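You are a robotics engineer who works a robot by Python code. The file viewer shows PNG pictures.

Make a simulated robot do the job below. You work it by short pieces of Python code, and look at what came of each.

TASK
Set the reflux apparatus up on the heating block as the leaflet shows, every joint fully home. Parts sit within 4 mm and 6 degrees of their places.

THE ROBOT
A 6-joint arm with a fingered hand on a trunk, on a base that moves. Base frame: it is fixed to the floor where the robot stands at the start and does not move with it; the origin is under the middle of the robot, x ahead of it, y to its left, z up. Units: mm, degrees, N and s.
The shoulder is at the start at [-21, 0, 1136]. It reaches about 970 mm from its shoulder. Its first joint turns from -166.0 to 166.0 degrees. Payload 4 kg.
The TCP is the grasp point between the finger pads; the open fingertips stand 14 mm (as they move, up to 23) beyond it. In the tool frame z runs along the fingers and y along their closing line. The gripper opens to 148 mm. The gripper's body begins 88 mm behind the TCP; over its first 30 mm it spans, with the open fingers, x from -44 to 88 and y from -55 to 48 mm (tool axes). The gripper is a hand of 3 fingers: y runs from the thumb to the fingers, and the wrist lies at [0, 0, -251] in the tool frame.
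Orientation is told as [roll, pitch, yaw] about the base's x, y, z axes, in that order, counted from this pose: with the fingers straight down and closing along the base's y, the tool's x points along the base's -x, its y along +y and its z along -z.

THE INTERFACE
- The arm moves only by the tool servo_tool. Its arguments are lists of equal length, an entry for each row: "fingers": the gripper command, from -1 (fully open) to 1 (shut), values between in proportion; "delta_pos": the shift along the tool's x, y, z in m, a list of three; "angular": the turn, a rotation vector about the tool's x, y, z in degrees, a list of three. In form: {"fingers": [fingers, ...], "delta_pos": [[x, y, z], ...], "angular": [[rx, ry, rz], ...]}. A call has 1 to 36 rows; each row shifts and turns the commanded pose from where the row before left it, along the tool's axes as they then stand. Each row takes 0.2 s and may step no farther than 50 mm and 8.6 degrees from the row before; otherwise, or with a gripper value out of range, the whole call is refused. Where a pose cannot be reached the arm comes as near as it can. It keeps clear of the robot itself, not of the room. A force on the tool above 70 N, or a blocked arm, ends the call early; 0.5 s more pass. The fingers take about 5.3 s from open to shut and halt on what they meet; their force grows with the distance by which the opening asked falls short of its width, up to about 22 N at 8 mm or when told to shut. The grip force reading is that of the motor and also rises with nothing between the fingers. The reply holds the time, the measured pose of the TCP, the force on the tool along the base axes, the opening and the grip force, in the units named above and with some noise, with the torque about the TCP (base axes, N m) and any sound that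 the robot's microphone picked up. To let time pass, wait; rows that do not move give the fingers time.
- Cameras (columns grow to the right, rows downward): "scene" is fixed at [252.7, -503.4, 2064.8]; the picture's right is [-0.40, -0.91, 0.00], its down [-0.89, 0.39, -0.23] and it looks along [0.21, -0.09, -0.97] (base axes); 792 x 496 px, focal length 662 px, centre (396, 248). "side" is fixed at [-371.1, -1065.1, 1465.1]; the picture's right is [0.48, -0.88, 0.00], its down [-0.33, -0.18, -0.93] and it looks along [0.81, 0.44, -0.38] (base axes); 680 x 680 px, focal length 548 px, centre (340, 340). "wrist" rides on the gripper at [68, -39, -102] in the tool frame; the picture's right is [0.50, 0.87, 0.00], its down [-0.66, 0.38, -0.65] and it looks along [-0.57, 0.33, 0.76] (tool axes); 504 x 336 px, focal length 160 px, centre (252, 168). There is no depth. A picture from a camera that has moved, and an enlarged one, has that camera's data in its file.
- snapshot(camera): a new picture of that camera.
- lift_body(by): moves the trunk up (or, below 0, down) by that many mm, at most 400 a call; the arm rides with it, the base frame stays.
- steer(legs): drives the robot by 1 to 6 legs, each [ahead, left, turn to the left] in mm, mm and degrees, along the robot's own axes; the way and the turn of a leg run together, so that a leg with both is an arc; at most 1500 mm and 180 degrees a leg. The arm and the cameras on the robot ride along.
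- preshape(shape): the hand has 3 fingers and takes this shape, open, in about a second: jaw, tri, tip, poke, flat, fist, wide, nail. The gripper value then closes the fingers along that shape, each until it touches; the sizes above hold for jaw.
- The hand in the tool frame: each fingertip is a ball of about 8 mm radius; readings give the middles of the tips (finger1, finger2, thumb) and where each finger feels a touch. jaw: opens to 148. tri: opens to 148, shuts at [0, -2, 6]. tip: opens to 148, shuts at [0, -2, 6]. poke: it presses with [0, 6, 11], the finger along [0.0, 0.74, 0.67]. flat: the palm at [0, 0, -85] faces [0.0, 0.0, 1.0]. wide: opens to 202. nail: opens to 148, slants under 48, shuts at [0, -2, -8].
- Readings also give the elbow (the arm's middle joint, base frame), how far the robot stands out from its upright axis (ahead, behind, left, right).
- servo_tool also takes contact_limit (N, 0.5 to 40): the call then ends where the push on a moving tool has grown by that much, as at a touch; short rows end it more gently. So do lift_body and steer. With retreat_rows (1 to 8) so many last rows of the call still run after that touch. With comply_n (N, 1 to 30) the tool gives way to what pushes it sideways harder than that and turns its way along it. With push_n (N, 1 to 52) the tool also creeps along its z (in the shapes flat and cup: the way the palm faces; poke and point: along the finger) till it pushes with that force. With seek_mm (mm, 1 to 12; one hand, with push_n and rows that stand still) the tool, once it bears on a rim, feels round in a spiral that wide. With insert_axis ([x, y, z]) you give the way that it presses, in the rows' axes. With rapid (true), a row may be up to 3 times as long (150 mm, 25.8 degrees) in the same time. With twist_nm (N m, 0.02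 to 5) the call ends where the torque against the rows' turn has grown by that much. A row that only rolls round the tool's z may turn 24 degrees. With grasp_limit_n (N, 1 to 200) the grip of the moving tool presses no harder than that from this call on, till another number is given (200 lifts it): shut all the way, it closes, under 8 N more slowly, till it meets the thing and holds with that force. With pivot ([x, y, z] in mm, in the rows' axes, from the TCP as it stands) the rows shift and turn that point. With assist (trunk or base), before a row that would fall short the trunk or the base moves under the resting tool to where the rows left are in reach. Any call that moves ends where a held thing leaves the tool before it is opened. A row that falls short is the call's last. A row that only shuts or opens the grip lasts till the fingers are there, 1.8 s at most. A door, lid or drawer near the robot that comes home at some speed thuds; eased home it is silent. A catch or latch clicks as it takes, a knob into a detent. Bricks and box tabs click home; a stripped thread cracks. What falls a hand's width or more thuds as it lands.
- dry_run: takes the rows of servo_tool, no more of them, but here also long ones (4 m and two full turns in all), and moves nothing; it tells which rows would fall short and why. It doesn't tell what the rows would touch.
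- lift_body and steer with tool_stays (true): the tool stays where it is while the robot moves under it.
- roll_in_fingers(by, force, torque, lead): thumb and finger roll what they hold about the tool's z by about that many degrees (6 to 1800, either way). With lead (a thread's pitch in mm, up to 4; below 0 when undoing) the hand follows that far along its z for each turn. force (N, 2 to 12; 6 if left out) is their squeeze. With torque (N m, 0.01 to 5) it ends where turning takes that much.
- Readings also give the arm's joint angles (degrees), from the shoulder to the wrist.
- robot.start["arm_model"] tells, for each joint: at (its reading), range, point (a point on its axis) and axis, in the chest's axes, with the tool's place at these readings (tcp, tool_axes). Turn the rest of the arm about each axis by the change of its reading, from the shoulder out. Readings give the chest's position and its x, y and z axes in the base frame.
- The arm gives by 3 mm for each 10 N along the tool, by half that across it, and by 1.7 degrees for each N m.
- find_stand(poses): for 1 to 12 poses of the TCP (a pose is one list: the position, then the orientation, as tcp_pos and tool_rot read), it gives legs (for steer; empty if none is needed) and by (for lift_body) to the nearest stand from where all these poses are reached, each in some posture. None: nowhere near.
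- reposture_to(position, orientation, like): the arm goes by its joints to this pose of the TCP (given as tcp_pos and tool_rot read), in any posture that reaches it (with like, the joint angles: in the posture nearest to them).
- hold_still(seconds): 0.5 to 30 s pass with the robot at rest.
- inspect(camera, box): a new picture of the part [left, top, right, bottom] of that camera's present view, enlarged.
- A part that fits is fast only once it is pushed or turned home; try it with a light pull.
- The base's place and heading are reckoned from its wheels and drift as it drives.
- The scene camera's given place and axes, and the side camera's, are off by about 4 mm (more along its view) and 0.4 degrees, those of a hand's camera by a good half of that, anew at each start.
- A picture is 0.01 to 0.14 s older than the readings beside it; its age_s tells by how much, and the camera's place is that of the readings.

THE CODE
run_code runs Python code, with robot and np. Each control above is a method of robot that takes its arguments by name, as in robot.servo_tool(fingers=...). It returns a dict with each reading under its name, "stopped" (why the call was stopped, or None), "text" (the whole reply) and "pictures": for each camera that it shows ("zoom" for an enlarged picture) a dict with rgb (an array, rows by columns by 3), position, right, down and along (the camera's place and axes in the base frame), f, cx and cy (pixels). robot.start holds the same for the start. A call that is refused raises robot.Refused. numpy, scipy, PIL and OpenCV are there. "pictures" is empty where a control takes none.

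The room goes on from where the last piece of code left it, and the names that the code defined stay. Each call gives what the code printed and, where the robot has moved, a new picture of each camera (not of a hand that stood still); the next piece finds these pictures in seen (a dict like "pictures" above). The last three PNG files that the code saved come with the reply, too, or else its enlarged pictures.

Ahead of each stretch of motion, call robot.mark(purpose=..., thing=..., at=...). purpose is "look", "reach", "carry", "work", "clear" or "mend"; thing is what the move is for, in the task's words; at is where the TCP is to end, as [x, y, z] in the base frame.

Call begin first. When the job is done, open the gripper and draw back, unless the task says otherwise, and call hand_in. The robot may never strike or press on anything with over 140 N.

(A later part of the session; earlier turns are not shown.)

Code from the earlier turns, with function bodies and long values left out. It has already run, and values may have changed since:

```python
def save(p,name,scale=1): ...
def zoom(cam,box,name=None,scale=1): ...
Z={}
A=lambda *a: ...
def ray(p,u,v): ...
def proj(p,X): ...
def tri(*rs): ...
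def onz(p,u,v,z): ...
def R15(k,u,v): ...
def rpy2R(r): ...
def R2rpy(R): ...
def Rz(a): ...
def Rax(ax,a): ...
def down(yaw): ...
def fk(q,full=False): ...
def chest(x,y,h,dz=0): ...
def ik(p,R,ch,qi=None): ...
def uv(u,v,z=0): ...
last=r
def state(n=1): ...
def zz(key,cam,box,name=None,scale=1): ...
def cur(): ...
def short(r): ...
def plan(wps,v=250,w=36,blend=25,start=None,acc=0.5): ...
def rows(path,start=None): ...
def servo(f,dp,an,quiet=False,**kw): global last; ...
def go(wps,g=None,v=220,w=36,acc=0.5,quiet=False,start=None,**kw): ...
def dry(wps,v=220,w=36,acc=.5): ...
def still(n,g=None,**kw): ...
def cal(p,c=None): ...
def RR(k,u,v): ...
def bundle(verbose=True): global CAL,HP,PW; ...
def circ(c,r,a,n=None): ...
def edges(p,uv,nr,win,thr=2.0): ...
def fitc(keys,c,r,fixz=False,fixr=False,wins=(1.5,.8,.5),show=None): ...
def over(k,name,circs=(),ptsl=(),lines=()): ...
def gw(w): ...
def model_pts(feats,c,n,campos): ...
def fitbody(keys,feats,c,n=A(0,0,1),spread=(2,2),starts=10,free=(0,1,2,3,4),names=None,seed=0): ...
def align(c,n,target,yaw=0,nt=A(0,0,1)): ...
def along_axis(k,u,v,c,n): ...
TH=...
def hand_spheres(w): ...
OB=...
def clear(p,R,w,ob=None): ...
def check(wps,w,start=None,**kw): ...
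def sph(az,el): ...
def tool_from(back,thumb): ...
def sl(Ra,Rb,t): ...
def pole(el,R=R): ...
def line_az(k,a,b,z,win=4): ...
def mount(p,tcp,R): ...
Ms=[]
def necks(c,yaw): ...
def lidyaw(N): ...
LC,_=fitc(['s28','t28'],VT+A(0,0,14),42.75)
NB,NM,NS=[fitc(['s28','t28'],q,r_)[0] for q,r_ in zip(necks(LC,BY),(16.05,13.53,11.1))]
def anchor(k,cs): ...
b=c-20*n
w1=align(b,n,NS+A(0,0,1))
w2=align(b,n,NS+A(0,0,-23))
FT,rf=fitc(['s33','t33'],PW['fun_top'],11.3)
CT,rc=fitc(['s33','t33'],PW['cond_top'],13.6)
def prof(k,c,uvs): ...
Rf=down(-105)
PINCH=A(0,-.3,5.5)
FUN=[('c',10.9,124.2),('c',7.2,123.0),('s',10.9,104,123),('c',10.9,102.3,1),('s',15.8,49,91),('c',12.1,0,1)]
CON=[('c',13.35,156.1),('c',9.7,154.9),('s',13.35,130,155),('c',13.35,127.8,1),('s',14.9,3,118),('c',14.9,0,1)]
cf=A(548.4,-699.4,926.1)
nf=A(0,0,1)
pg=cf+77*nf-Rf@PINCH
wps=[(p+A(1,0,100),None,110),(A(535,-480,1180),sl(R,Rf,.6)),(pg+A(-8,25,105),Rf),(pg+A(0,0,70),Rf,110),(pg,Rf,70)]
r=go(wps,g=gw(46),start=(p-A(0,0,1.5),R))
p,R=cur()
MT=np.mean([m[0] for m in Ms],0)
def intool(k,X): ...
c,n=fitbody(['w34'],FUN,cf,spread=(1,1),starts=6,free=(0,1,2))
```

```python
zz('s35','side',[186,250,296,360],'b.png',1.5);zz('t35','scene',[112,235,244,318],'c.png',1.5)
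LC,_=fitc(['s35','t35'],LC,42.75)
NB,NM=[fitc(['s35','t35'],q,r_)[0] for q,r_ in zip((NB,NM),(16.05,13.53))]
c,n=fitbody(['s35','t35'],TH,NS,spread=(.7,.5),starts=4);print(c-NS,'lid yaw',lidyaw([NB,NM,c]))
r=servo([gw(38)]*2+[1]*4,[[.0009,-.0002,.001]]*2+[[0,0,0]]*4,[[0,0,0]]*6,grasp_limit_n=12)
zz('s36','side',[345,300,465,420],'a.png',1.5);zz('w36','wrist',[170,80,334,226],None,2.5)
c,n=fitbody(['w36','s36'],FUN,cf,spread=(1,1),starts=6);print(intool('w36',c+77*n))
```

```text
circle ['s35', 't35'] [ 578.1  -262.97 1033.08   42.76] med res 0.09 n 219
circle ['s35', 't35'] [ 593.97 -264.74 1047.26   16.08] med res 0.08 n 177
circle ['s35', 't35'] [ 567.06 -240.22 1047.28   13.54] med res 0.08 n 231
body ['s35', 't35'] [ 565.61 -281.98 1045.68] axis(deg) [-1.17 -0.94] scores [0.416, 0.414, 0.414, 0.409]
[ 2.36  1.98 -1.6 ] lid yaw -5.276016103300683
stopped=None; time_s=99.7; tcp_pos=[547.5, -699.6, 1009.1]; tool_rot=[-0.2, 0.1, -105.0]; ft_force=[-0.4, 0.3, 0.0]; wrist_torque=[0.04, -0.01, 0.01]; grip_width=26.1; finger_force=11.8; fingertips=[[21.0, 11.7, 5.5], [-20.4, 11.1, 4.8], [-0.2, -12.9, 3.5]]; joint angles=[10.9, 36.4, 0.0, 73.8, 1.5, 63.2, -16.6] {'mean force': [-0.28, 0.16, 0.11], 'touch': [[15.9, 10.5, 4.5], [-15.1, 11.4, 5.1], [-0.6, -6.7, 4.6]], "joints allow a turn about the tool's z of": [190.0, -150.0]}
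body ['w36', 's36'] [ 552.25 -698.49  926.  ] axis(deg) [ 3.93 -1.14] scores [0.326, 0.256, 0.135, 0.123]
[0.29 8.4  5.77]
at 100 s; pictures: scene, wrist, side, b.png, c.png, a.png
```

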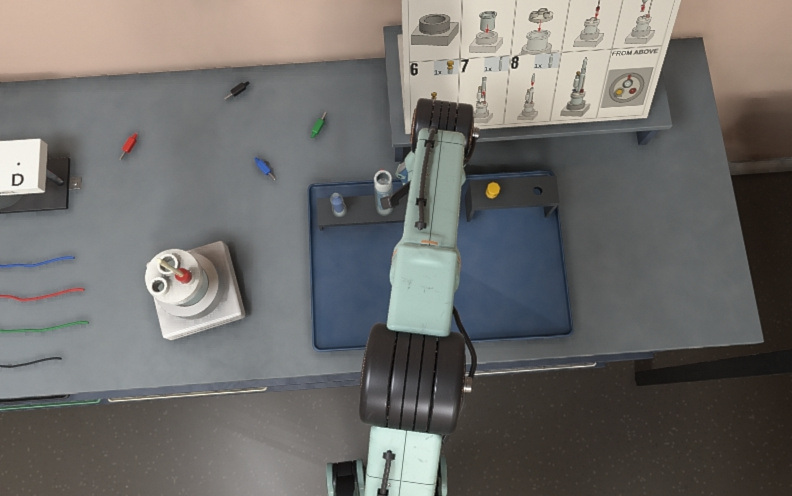

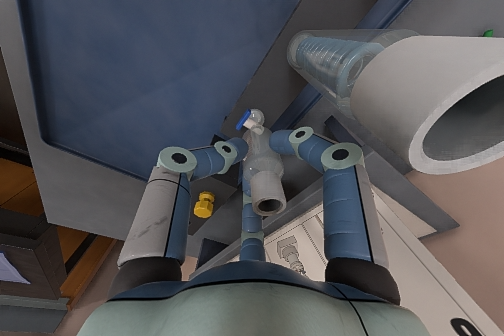

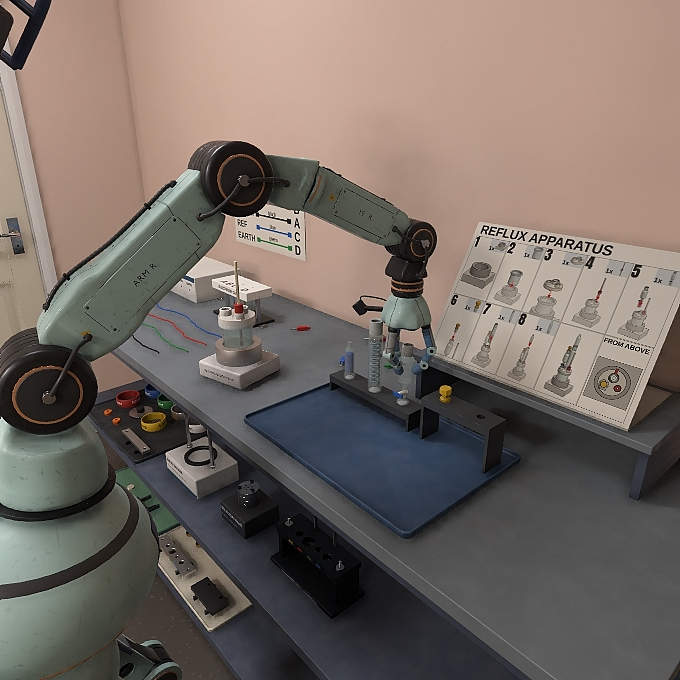

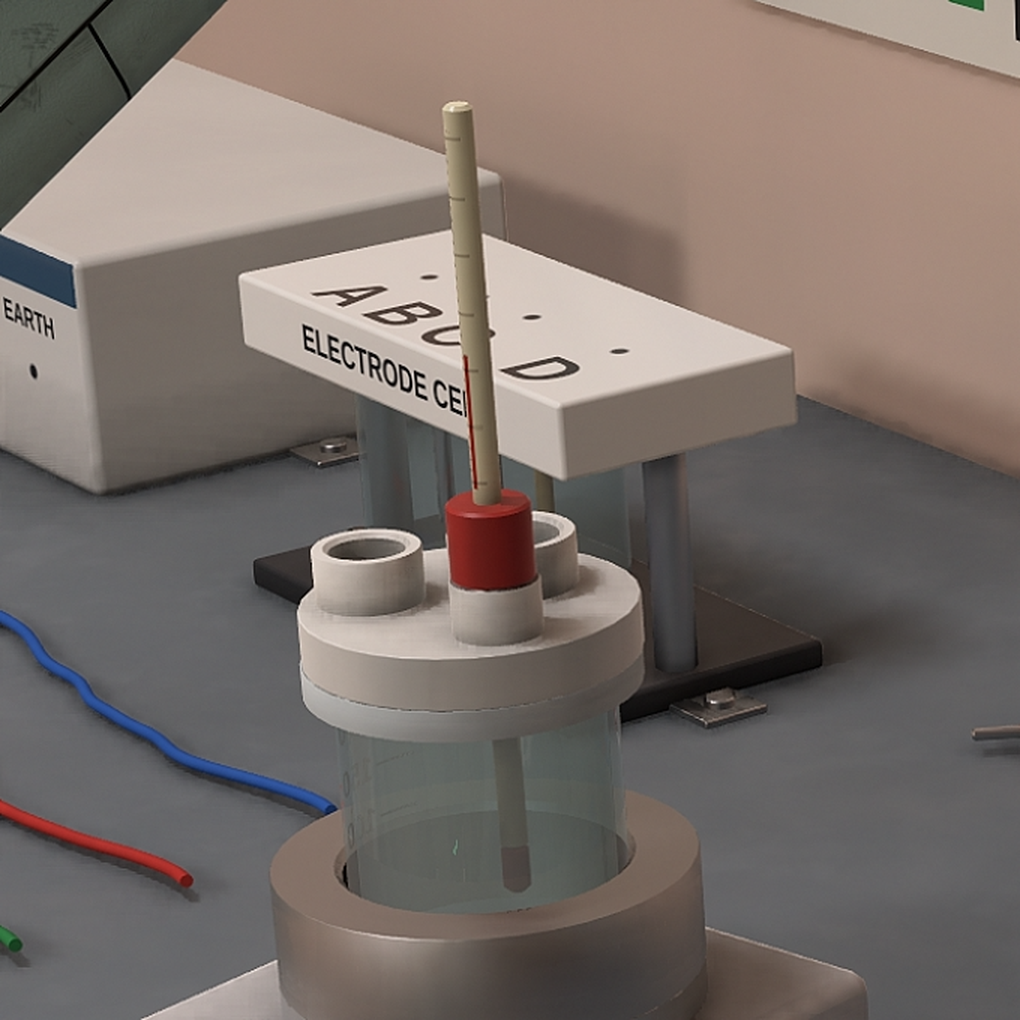

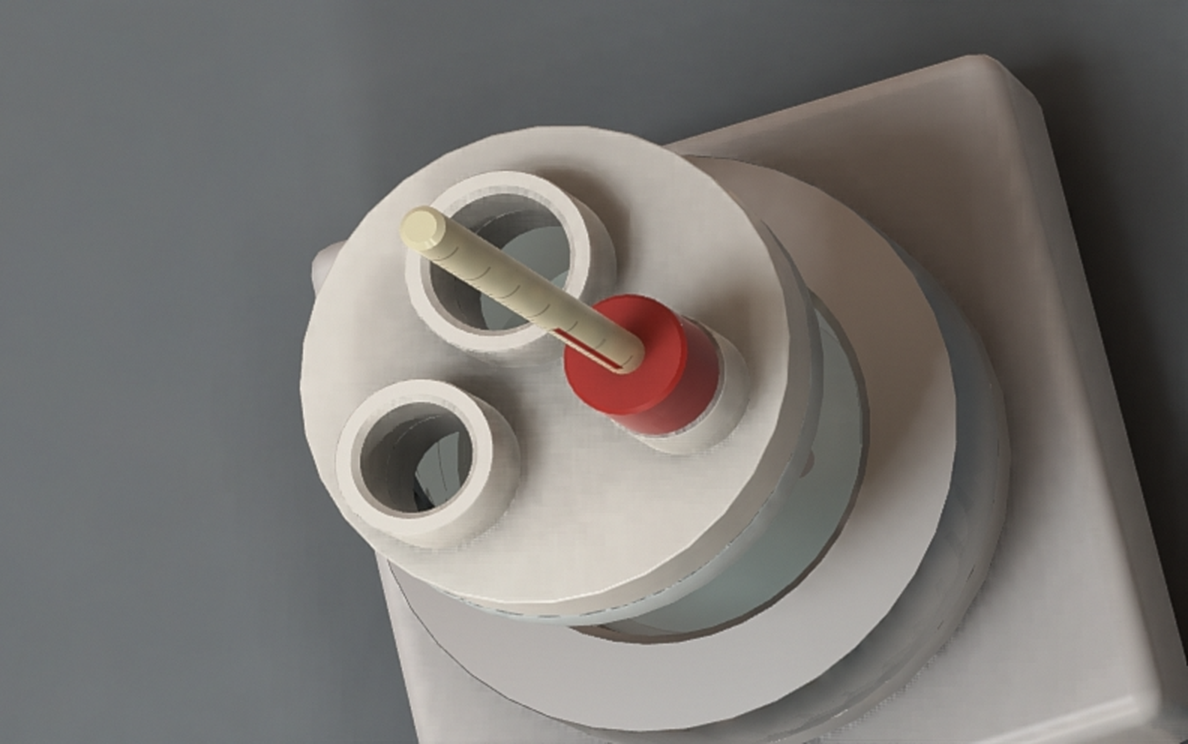

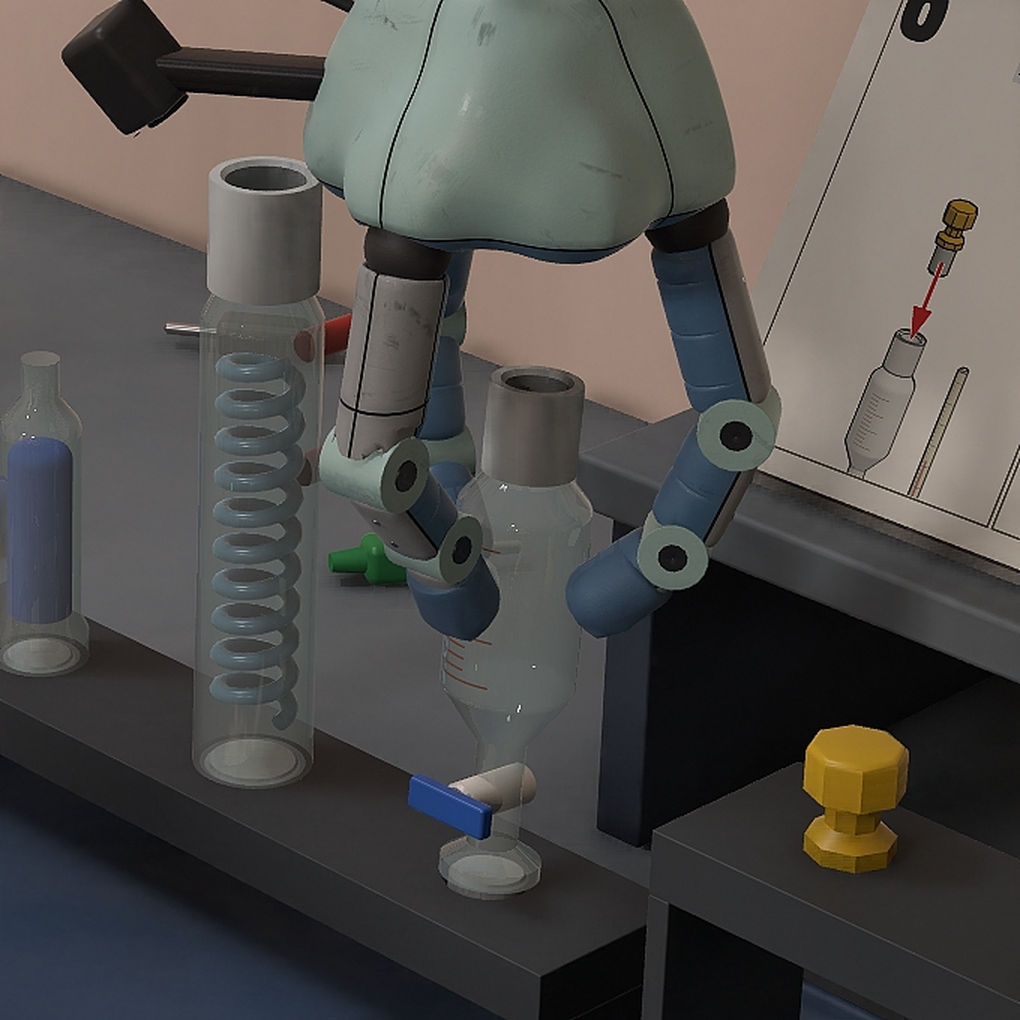

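```python
p,R=cur()
robot.mark(purpose='mend',thing='dropping funnel',at=p.tolist())
r=still(2,gw(38))
zz('s37','side',[345,300,465,420],None,1.5);zz('w37','wrist',[170,80,334,226],None,2.5)
c,n=fitbody(['w37','s37'],FUN,cf,spread=(1,1),starts=6);print(intool('w37',c+77*n))
r=still(4,gw(27))
zz('s38','side',[345,300,465,420],'a.png',1.5);zz('w38','wrist',[170,80,334,226],'b.png',2.5)
c,n=fitbody(['w38','s38'],FUN,cf,spread=(1,1.5),starts=10);print(intool('w38',c+77*n))
```

```text
stopped=None; time_s=101.2; tcp_pos=[547.5, -699.5, 1009.6]; tool_rot=[-0.2, 0.1, -105.0]; ft_force=[-0.3, -0.3, 0.5]; wrist_torque=[0.0, 0.01, 0.07]; grip_width=38.4; finger_force=0.0; fingertips=[[23.5, 13.0, 4.7], [-22.6, 12.7, 4.9], [0.3, -26.2, 5.1]]; joint angles=[10.9, 36.3, 0.0, 73.8, 1.5, 63.2, -16.6] {'mean force': [-0.17, 0.09, -0.26], "joints allow a turn about the tool's z of": [190.0, -150.0]}
body ['w37', 's37'] [ 550.97 -699.18  925.1 ] axis(deg) [-0.29  0.36] scores [0.404, 0.404, 0.403, 0.403]
[-0.33  1.38  7.01]
stopped=None; time_s=102.8; tcp_pos=[547.5, -699.5, 1009.5]; tool_rot=[-0.2, 0.1, -105.0]; ft_force=[0.5, 0.5, -0.4]; wrist_torque=[-0.01, 0.01, 0.01]; grip_width=29.9; finger_force=8.5; fingertips=[[19.3, 11.2, 6.4], [-18.4, 10.7, 4.6], [-0.3, -21.0, 5.0]]; joint angles=[10.9, 36.3, 0.0, 73.8, 1.5, 63.2, -16.6] {'mean force': [0.04, 0.01, -0.17], 'touch': [[13.4, 7.8, 4.8], [-12.4, 8.4, 4.5], [0.4, -15.8, 4.2]], "joints allow a turn about the tool's z of": [190.0, -150.0]}
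body ['w38', 's38'] [ 551.05 -698.55  925.29] axis(deg) [-1.23  0.79] scores [0.38, 0.38, 0.38, 0.379]
[ 0.53 -0.09  6.75]
at 103 s; pictures: scene, wrist, side, a.png, b.png
```

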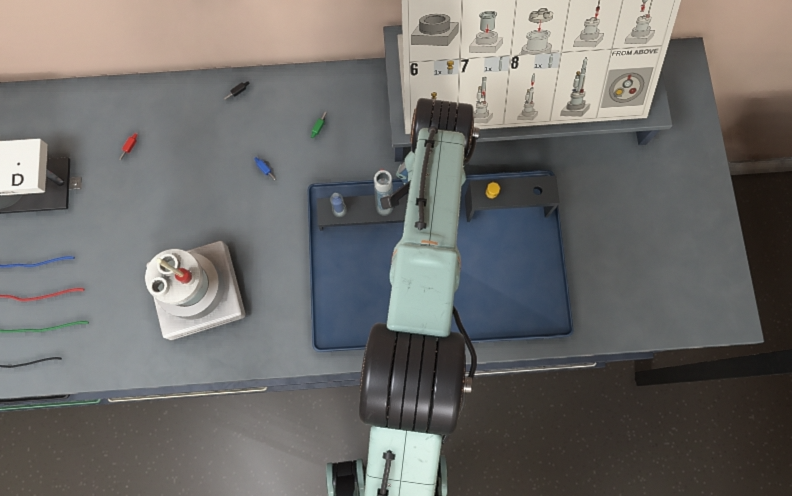

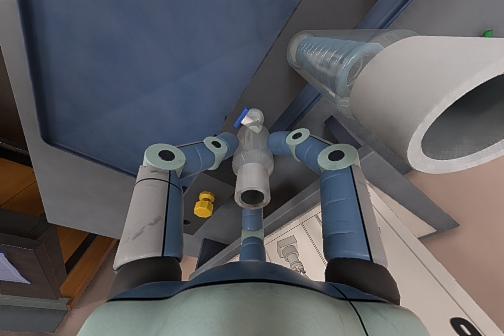

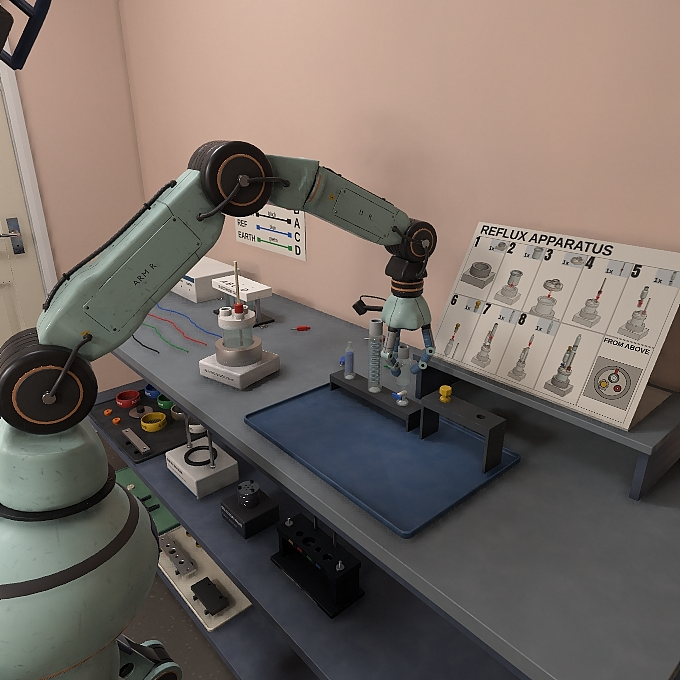

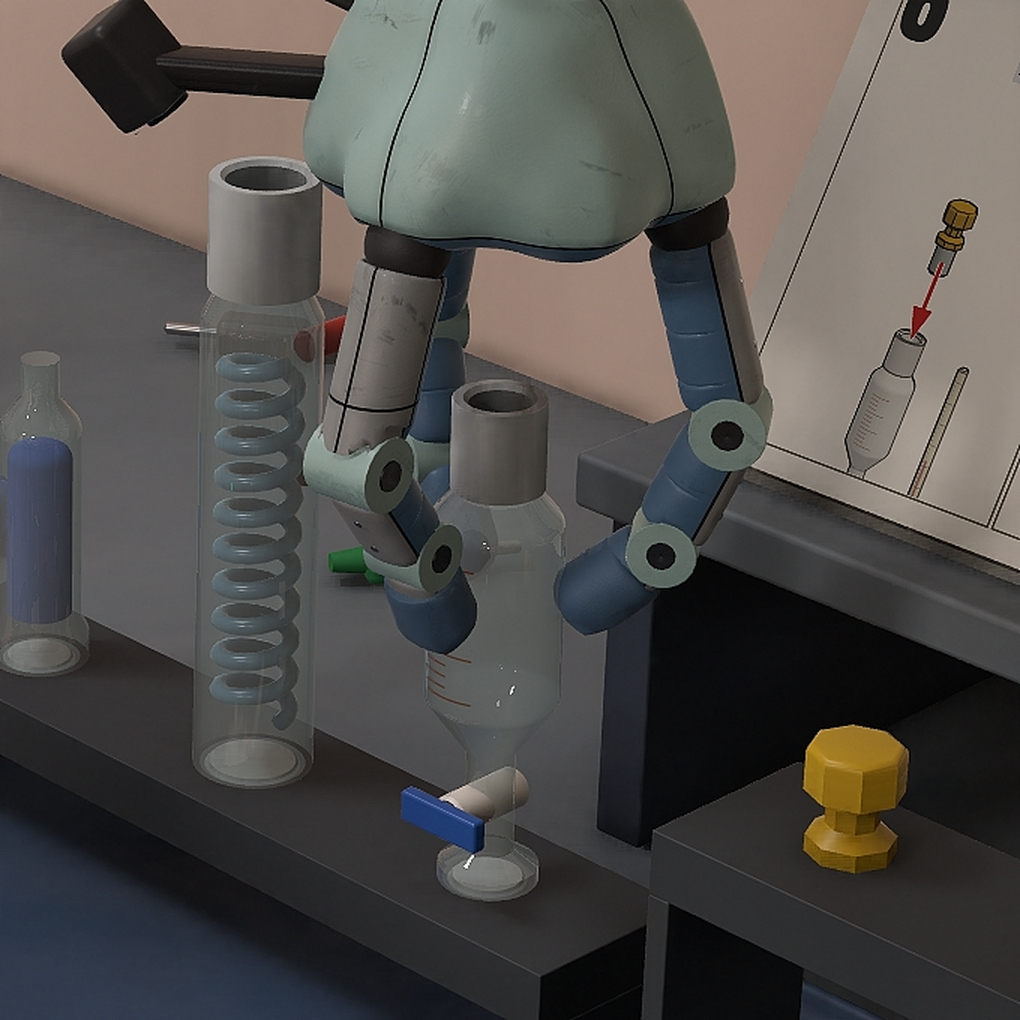

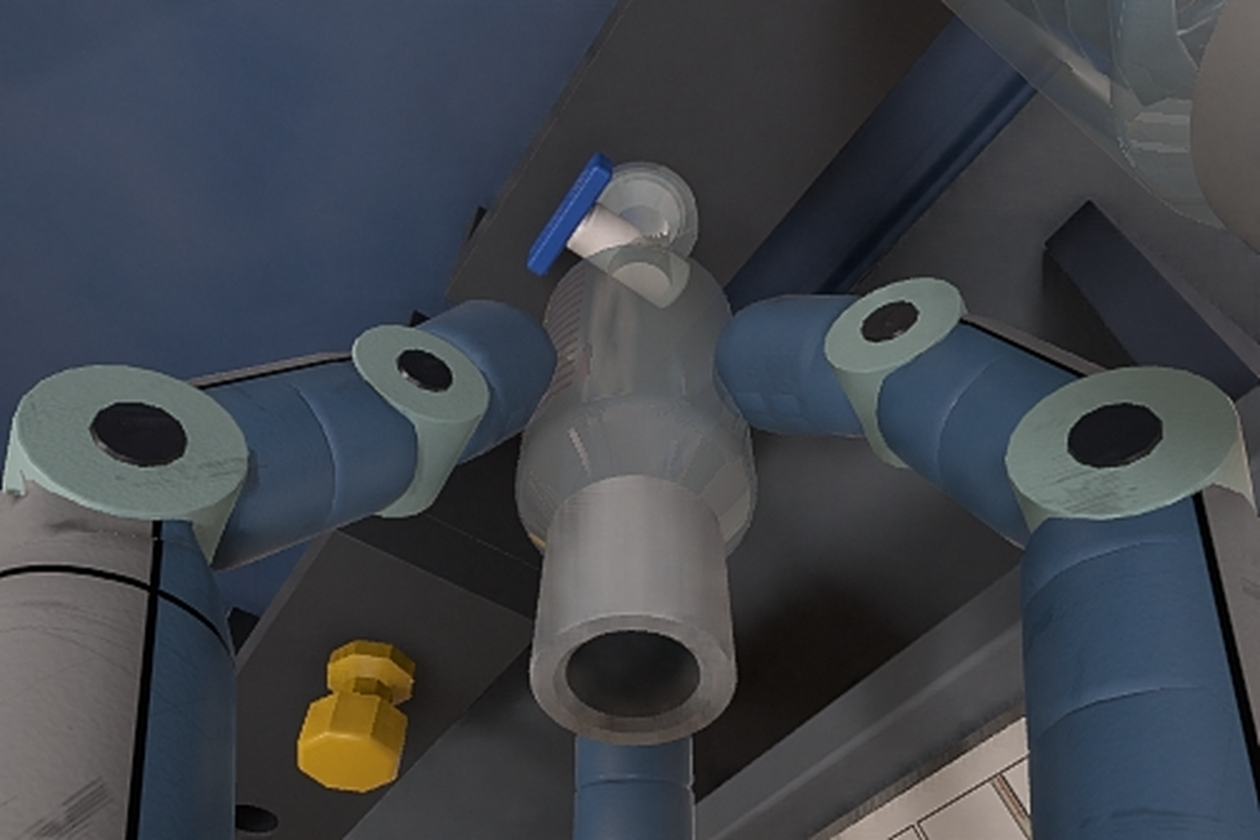

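```python
p,R=cur()
robot.mark(purpose='carry',thing='dropping funnel',at=(NM+A(0,0,84)).tolist())
r=go([(p+A(.4,-.4,5),R,15),(p+A(.4,-.4,34),R,24)],acc=.2,contact_limit=4)
zz('s39','side',[345,295,465,415],'a.png',1.5);zz('w39','wrist',[170,80,334,226],'b.png',2.5)
c,n=fitbody(['w39','s39'],FUN,cf+A(1,0,34),spread=(1,1.5),starts=10);print(intool('w39',c+77*n))
```

```text
stopped=None; time_s=104.9; tcp_pos=[549.5, -699.1, 1043.0]; tool_rot=[-0.1, 0.1, -105.0]; ft_force=[0.6, -0.1, 1.0]; wrist_torque=[-0.01, -0.06, 0.0]; grip_width=29.9; finger_force=7.4; fingertips=[[19.3, 11.2, 6.4], [-17.6, 11.1, 4.8], [-0.3, -21.0, 5.0]]; joint angles=[10.9, 34.6, 0.0, 71.0, 1.4, 67.6, -16.5] {'touch': [[14.1, 7.7, 5.2], [-13.2, 7.3, 4.5], [0.0, -14.7, 4.1]], "joints allow a turn about the tool's z of": [190.0, -150.0]}
body ['w39', 's39'] [ 550.73 -699.21  959.22] axis(deg) [-0.47  0.92] scores [0.384, 0.384, 0.384, 0.383]
[-0.08  0.1   7.47]
at 105 s; pictures: scene, wrist, side, a.png, b.png
```

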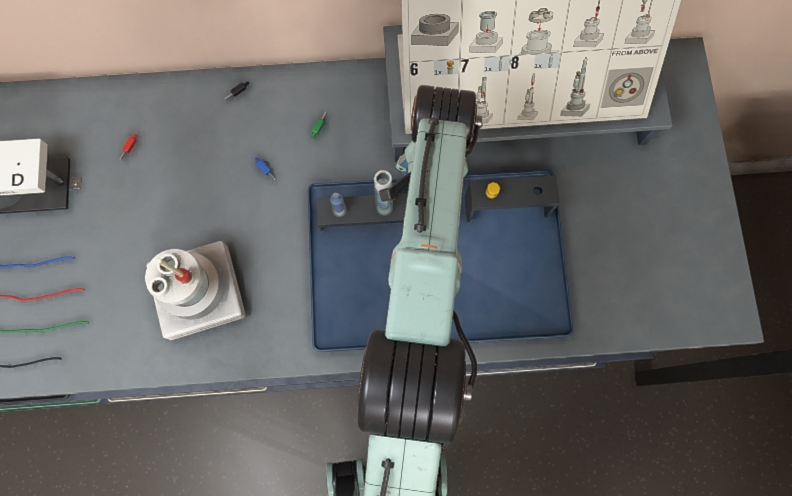

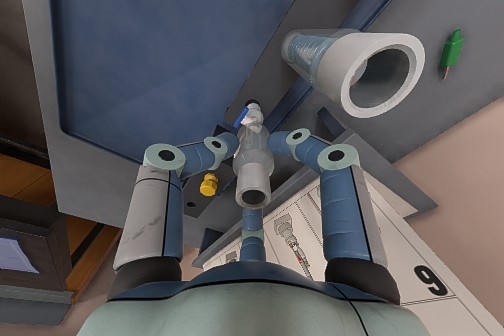

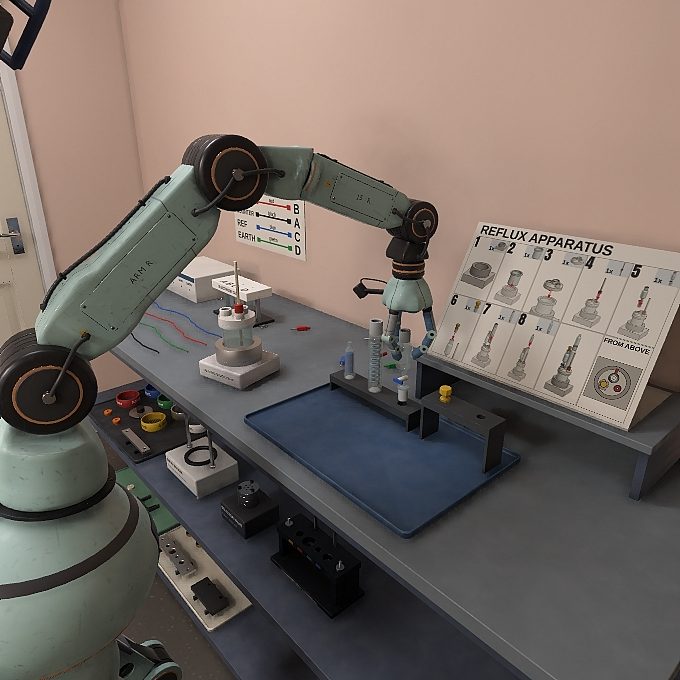

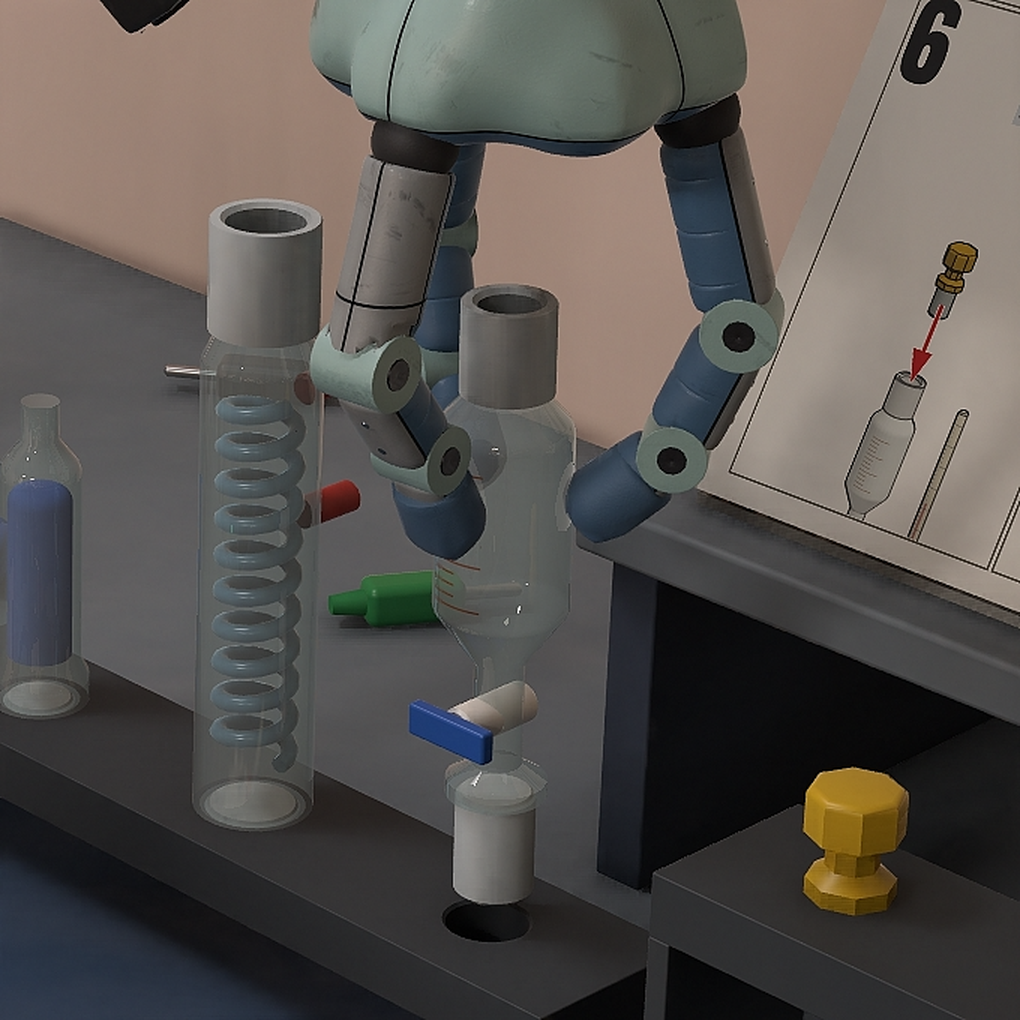

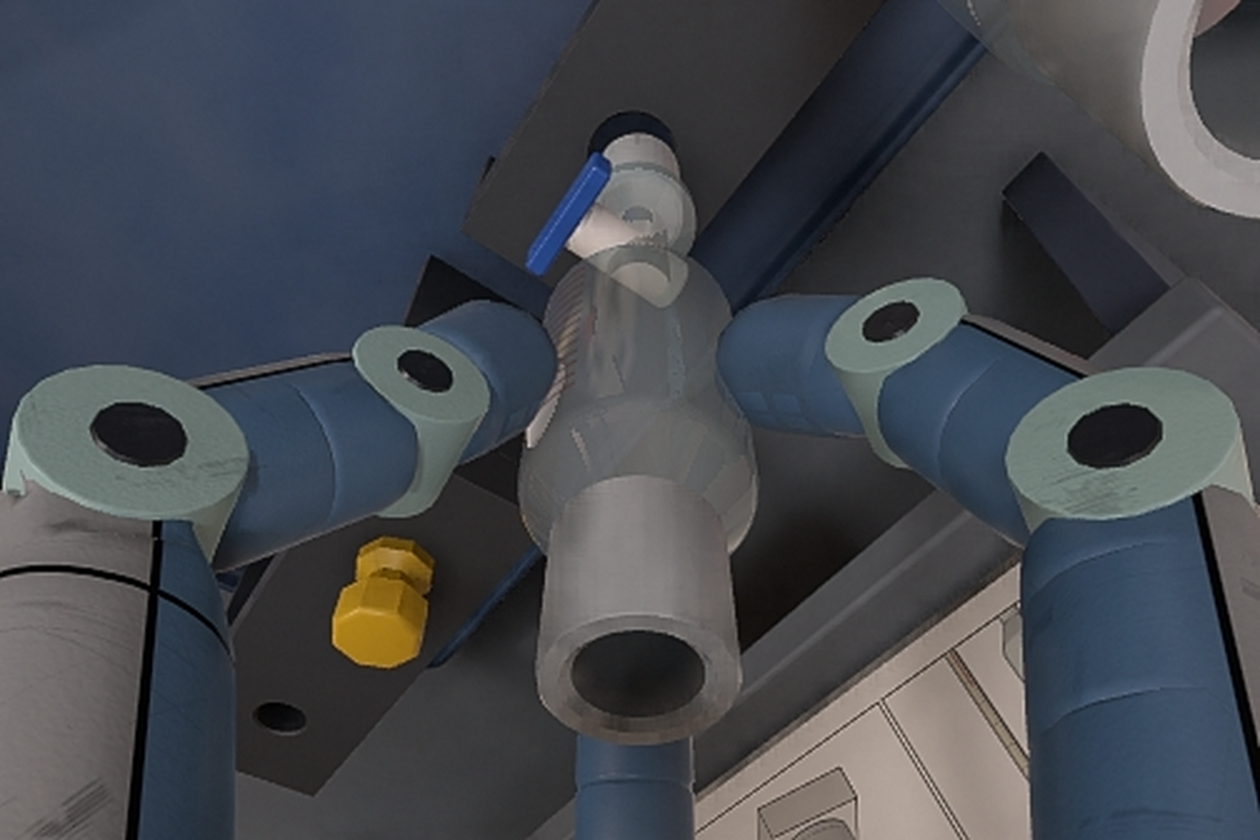

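```python
print(prof('s39',c,[(535,815),(533,890)]),c[2]-926.2)
FUN2=FUN+[('s',9.4,-24,-3),('c',9.4,-25,1)]
p,R=cur();pin=p+R@A(0,0,7.3);yw=14.0;n=A(-.004,.012,1);n/=np.linalg.norm(n)
wps=[align(pin,n,pin+A(-12,4,22),0),align(pin,n,A(485,-645,1115),3),align(pin,n,A(480,-400,1176),11),align(pin,n,A(503,-246,1178),yw),(*align(pin,n,NM+A(-2,3,124),yw),100),(*align(pin,n,NM+A(0,0,110),yw),50)]
OB.pop('fun');check(wps,30)
r=go(wps,v=180,acc=.6)
zz('s40','side',[170,220,300,350],'a.png',1.5);zz('w40','wrist',[170,60,334,226],'b.png',2.5);zz('t40','scene',[102,225,234,315],'c.png',1.5)
```

```text
[(9.2, 27.8), (9.5, 7.8)] 33.02290317219797
18 rows; q end [-37.34  23.77   0.    71.39  -3.45  79.57  18.6 ] max step [6.51 6.19 0.   5.62 0.74 1.36 5.43]
{'vessel': (116, 'finger', 17), 'ring': (187, 'finger', 17), 'base': (227, 'finger', 17), 'dry': (114, 'finger', 0), 'cond': (12, 'finger', 1), 'stop': (79, 'finger', 0), 'tray': (149, 'finger', 0), 'therm': (12, 'finger', 14), 'rack1': (115, 'finger', 0), 'rack1b': (111, 'finger', 0), 'necks': (102, 'finger', 17), 'cap': (81, 'finger', 17)}
stopped=None; time_s=110.0; tcp_pos=[566.6, -238.6, 1161.3]; tool_rot=[-0.6, 0.4, -90.7]; ft_force=[0.3, -0.5, 0.1]; wrist_torque=[-0.03, -0.02, 0.01]; grip_width=30.4; finger_force=9.2; fingertips=[[19.3, 11.2, 6.4], [-17.6, 11.1, 4.8], [-0.3, -21.0, 5.0]]; joint angles=[-37.6, 23.6, 0.0, 72.2, -3.7, 79.0, 18.7] {'touch': [[13.5, 8.1, 5.0], [-12.3, 8.3, 5.1], [0.0, -15.5, 4.6]], "joints allow a turn about the tool's z of": [150.0, -190.0]}
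at 110 s; pictures: scene, wrist, side, a.png, b.png, c.png
```

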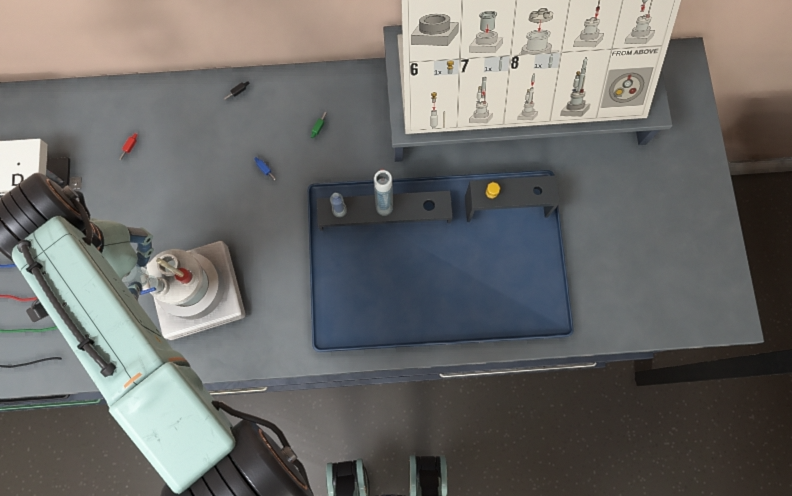

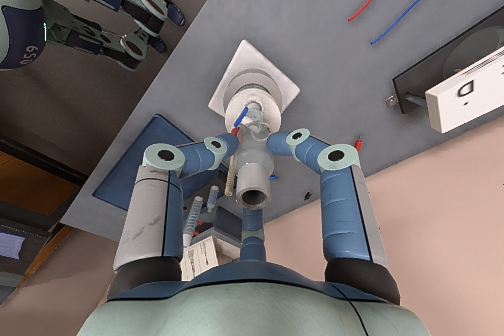

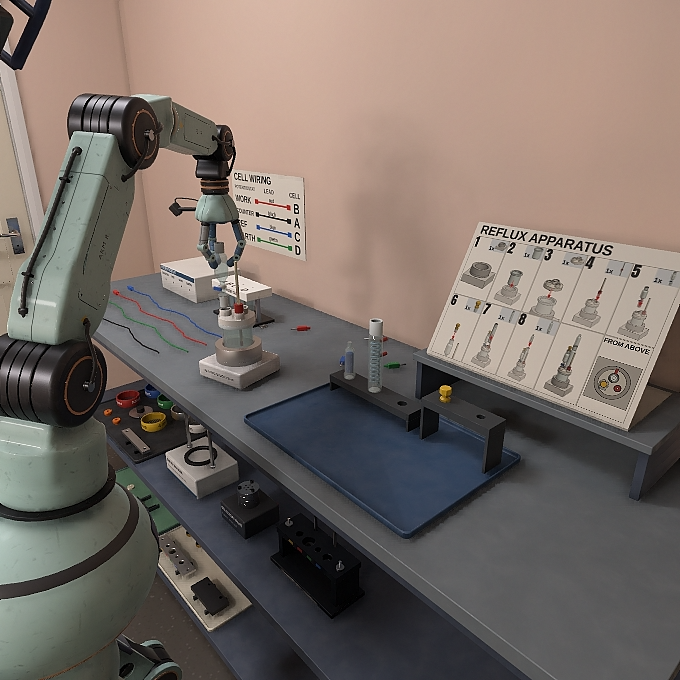

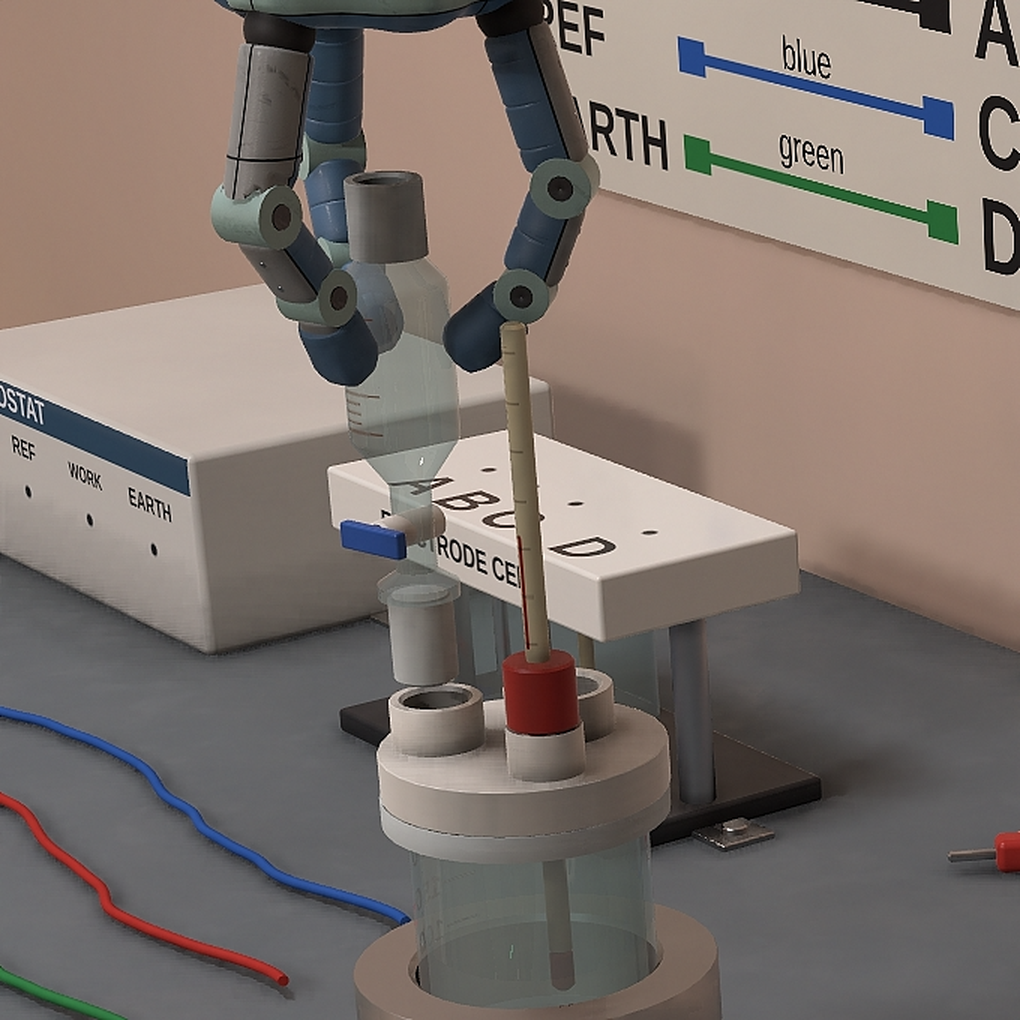

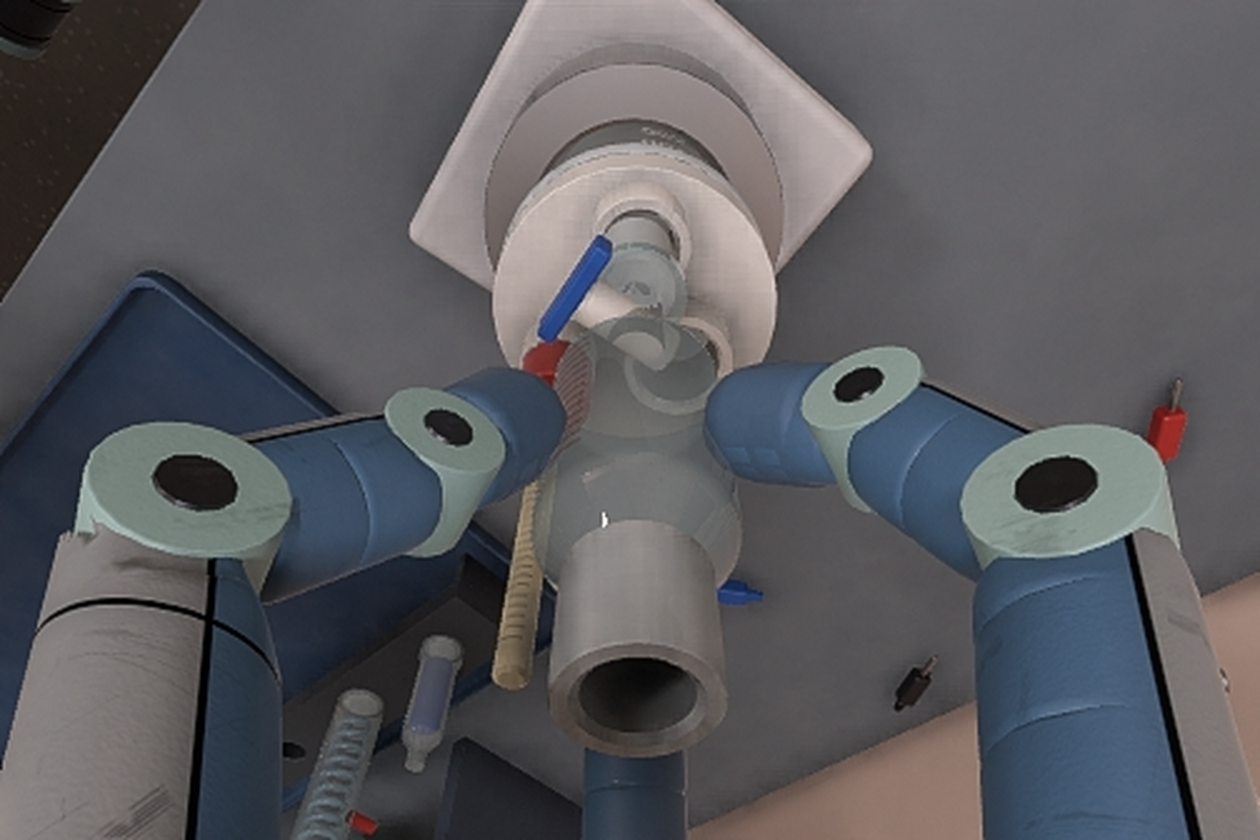

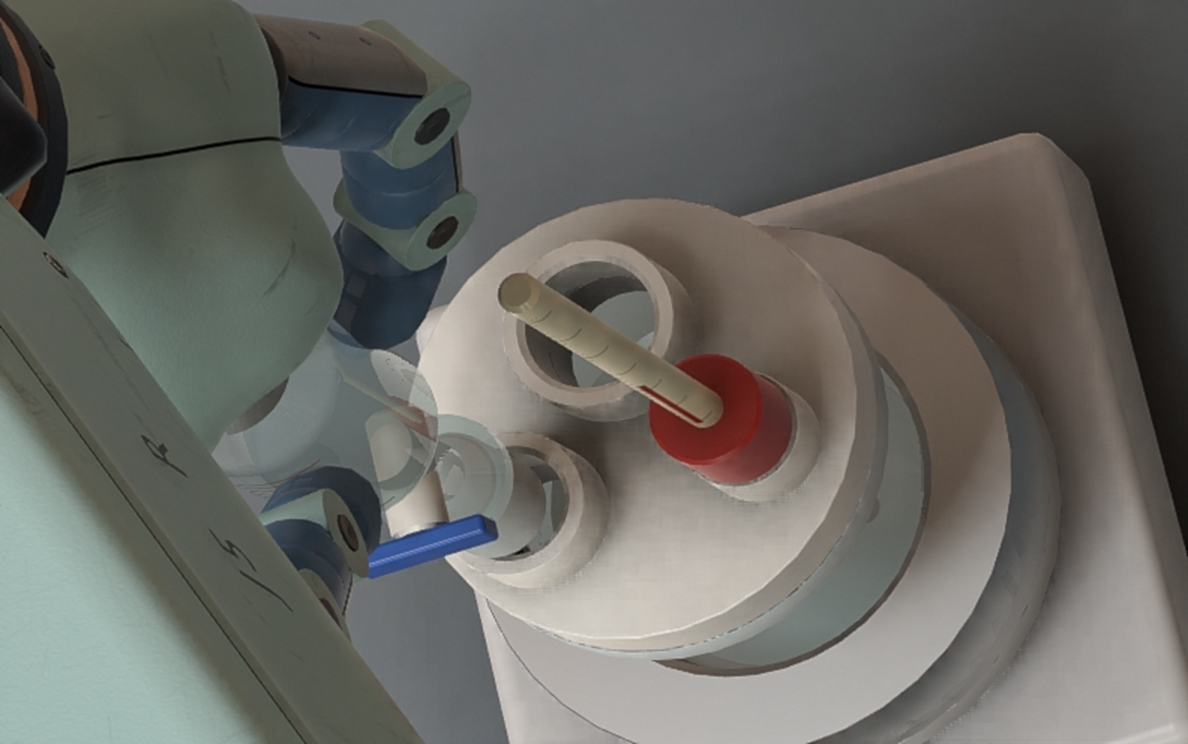

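```python
anchor('w40',[(LC,42.75)])
c,n=fitbody(['s40','w40','t40'],FUN2,NM+A(0,1,30),spread=(1,1),starts=12,names=['a.png','b.png','c.png']);print(c-26*n-NM)
print('tap',line_az('t40',(378,575),(490,542),c[2]+18,2),line_az('t40',(445,523),(475,515),c[2]+26,2))
```

```text
circle ['w40'] [ 578.01 -262.24 1033.08   42.75] med res 0.19 n 94
anchor [-0.09  0.73  0.  ]
body ['s40', 'w40', 't40'] [ 566.91 -237.94 1079.18] axis(deg) [-0.88 -0.81] scores [0.298, 0.298, 0.298, 0.297]
[0.25 2.65 5.9 ]
tap -5.7826843 -5.415848
at 110 s; pictures: a.png, b.png, c.png
```

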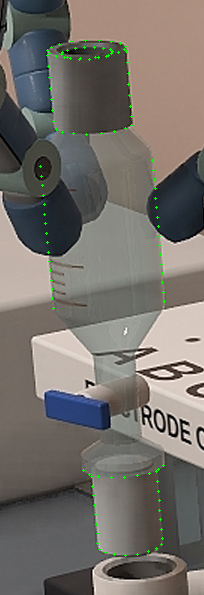

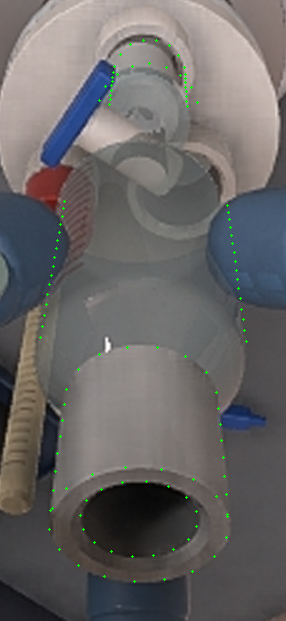

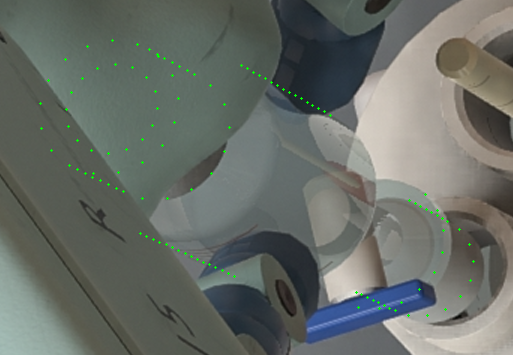

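```python
b=c-26*n
w1=align(b,n,NM+A(0,0,2),-.7);w2=align(b,n,NM+A(0,0,-29),-.7)
robot.mark(purpose='work',thing='dropping funnel',at=(w2[0]+A(0,0,3)).tolist())
r=go([(*w1,7),(*w2,16)],acc=.2,contact_limit=4)
zz('s41','side',[170,225,300,355],'a.png',1.5);zz('w41','wrist',[170,60,334,226],'b.png',2.5);zz('t41','scene',[102,225,234,315],'c.png',1.5)
anchor('w41',[(LC,42.75)])
c,n=fitbody(['s41','w41','t41'],FUN,A(NM[0],NM[1],last['tcp_pos'][2]-82),spread=(1,1),starts=8);print(c-NM)
```

```text
stopped=stopped in row 7: the force on the tool changed by as much as was asked; the commanded pose now lies on the row's line, as far along as the tool got; time_s=111.9; tcp_pos=[567.9, -240.3, 1155.6]; tool_rot=[-1.2, -0.2, -91.3]; ft_force=[0.3, -0.1, 1.2]; wrist_torque=[-0.01, -0.01, -0.01]; grip_width=30.6; finger_force=9.9; fingertips=[[19.3, 11.2, 6.4], [-17.6, 11.1, 4.8], [-0.3, -21.0, 5.0]]; joint angles=[-37.6, 24.6, 0.0, 71.6, -4.2, 79.5, 19.3] {'touch': [[14.2, 8.2, 4.9], [-12.8, 7.9, 5.1], [0.3, -14.9, 5.1]], "joints allow a turn about the tool's z of": [150.0, -190.0], 'stopped in row 7': "the force on the tool changed by as much as was asked; the commanded pose now lies on the row's line, as far along as the tool got"}
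circle ['w41'] [ 577.02 -262.05 1033.08   42.75] med res 0.18 n 89
anchor [-1.08  0.91  0.  ]
body ['s41', 'w41', 't41'] [ 565.24 -241.26 1072.44] axis(deg) [0.87 0.77] scores [0.294, 0.291, 0.291, 0.284]
[-1.82 -1.05 25.15]
at 112 s; pictures: scene, wrist, side, a.png, b.png, c.png
```

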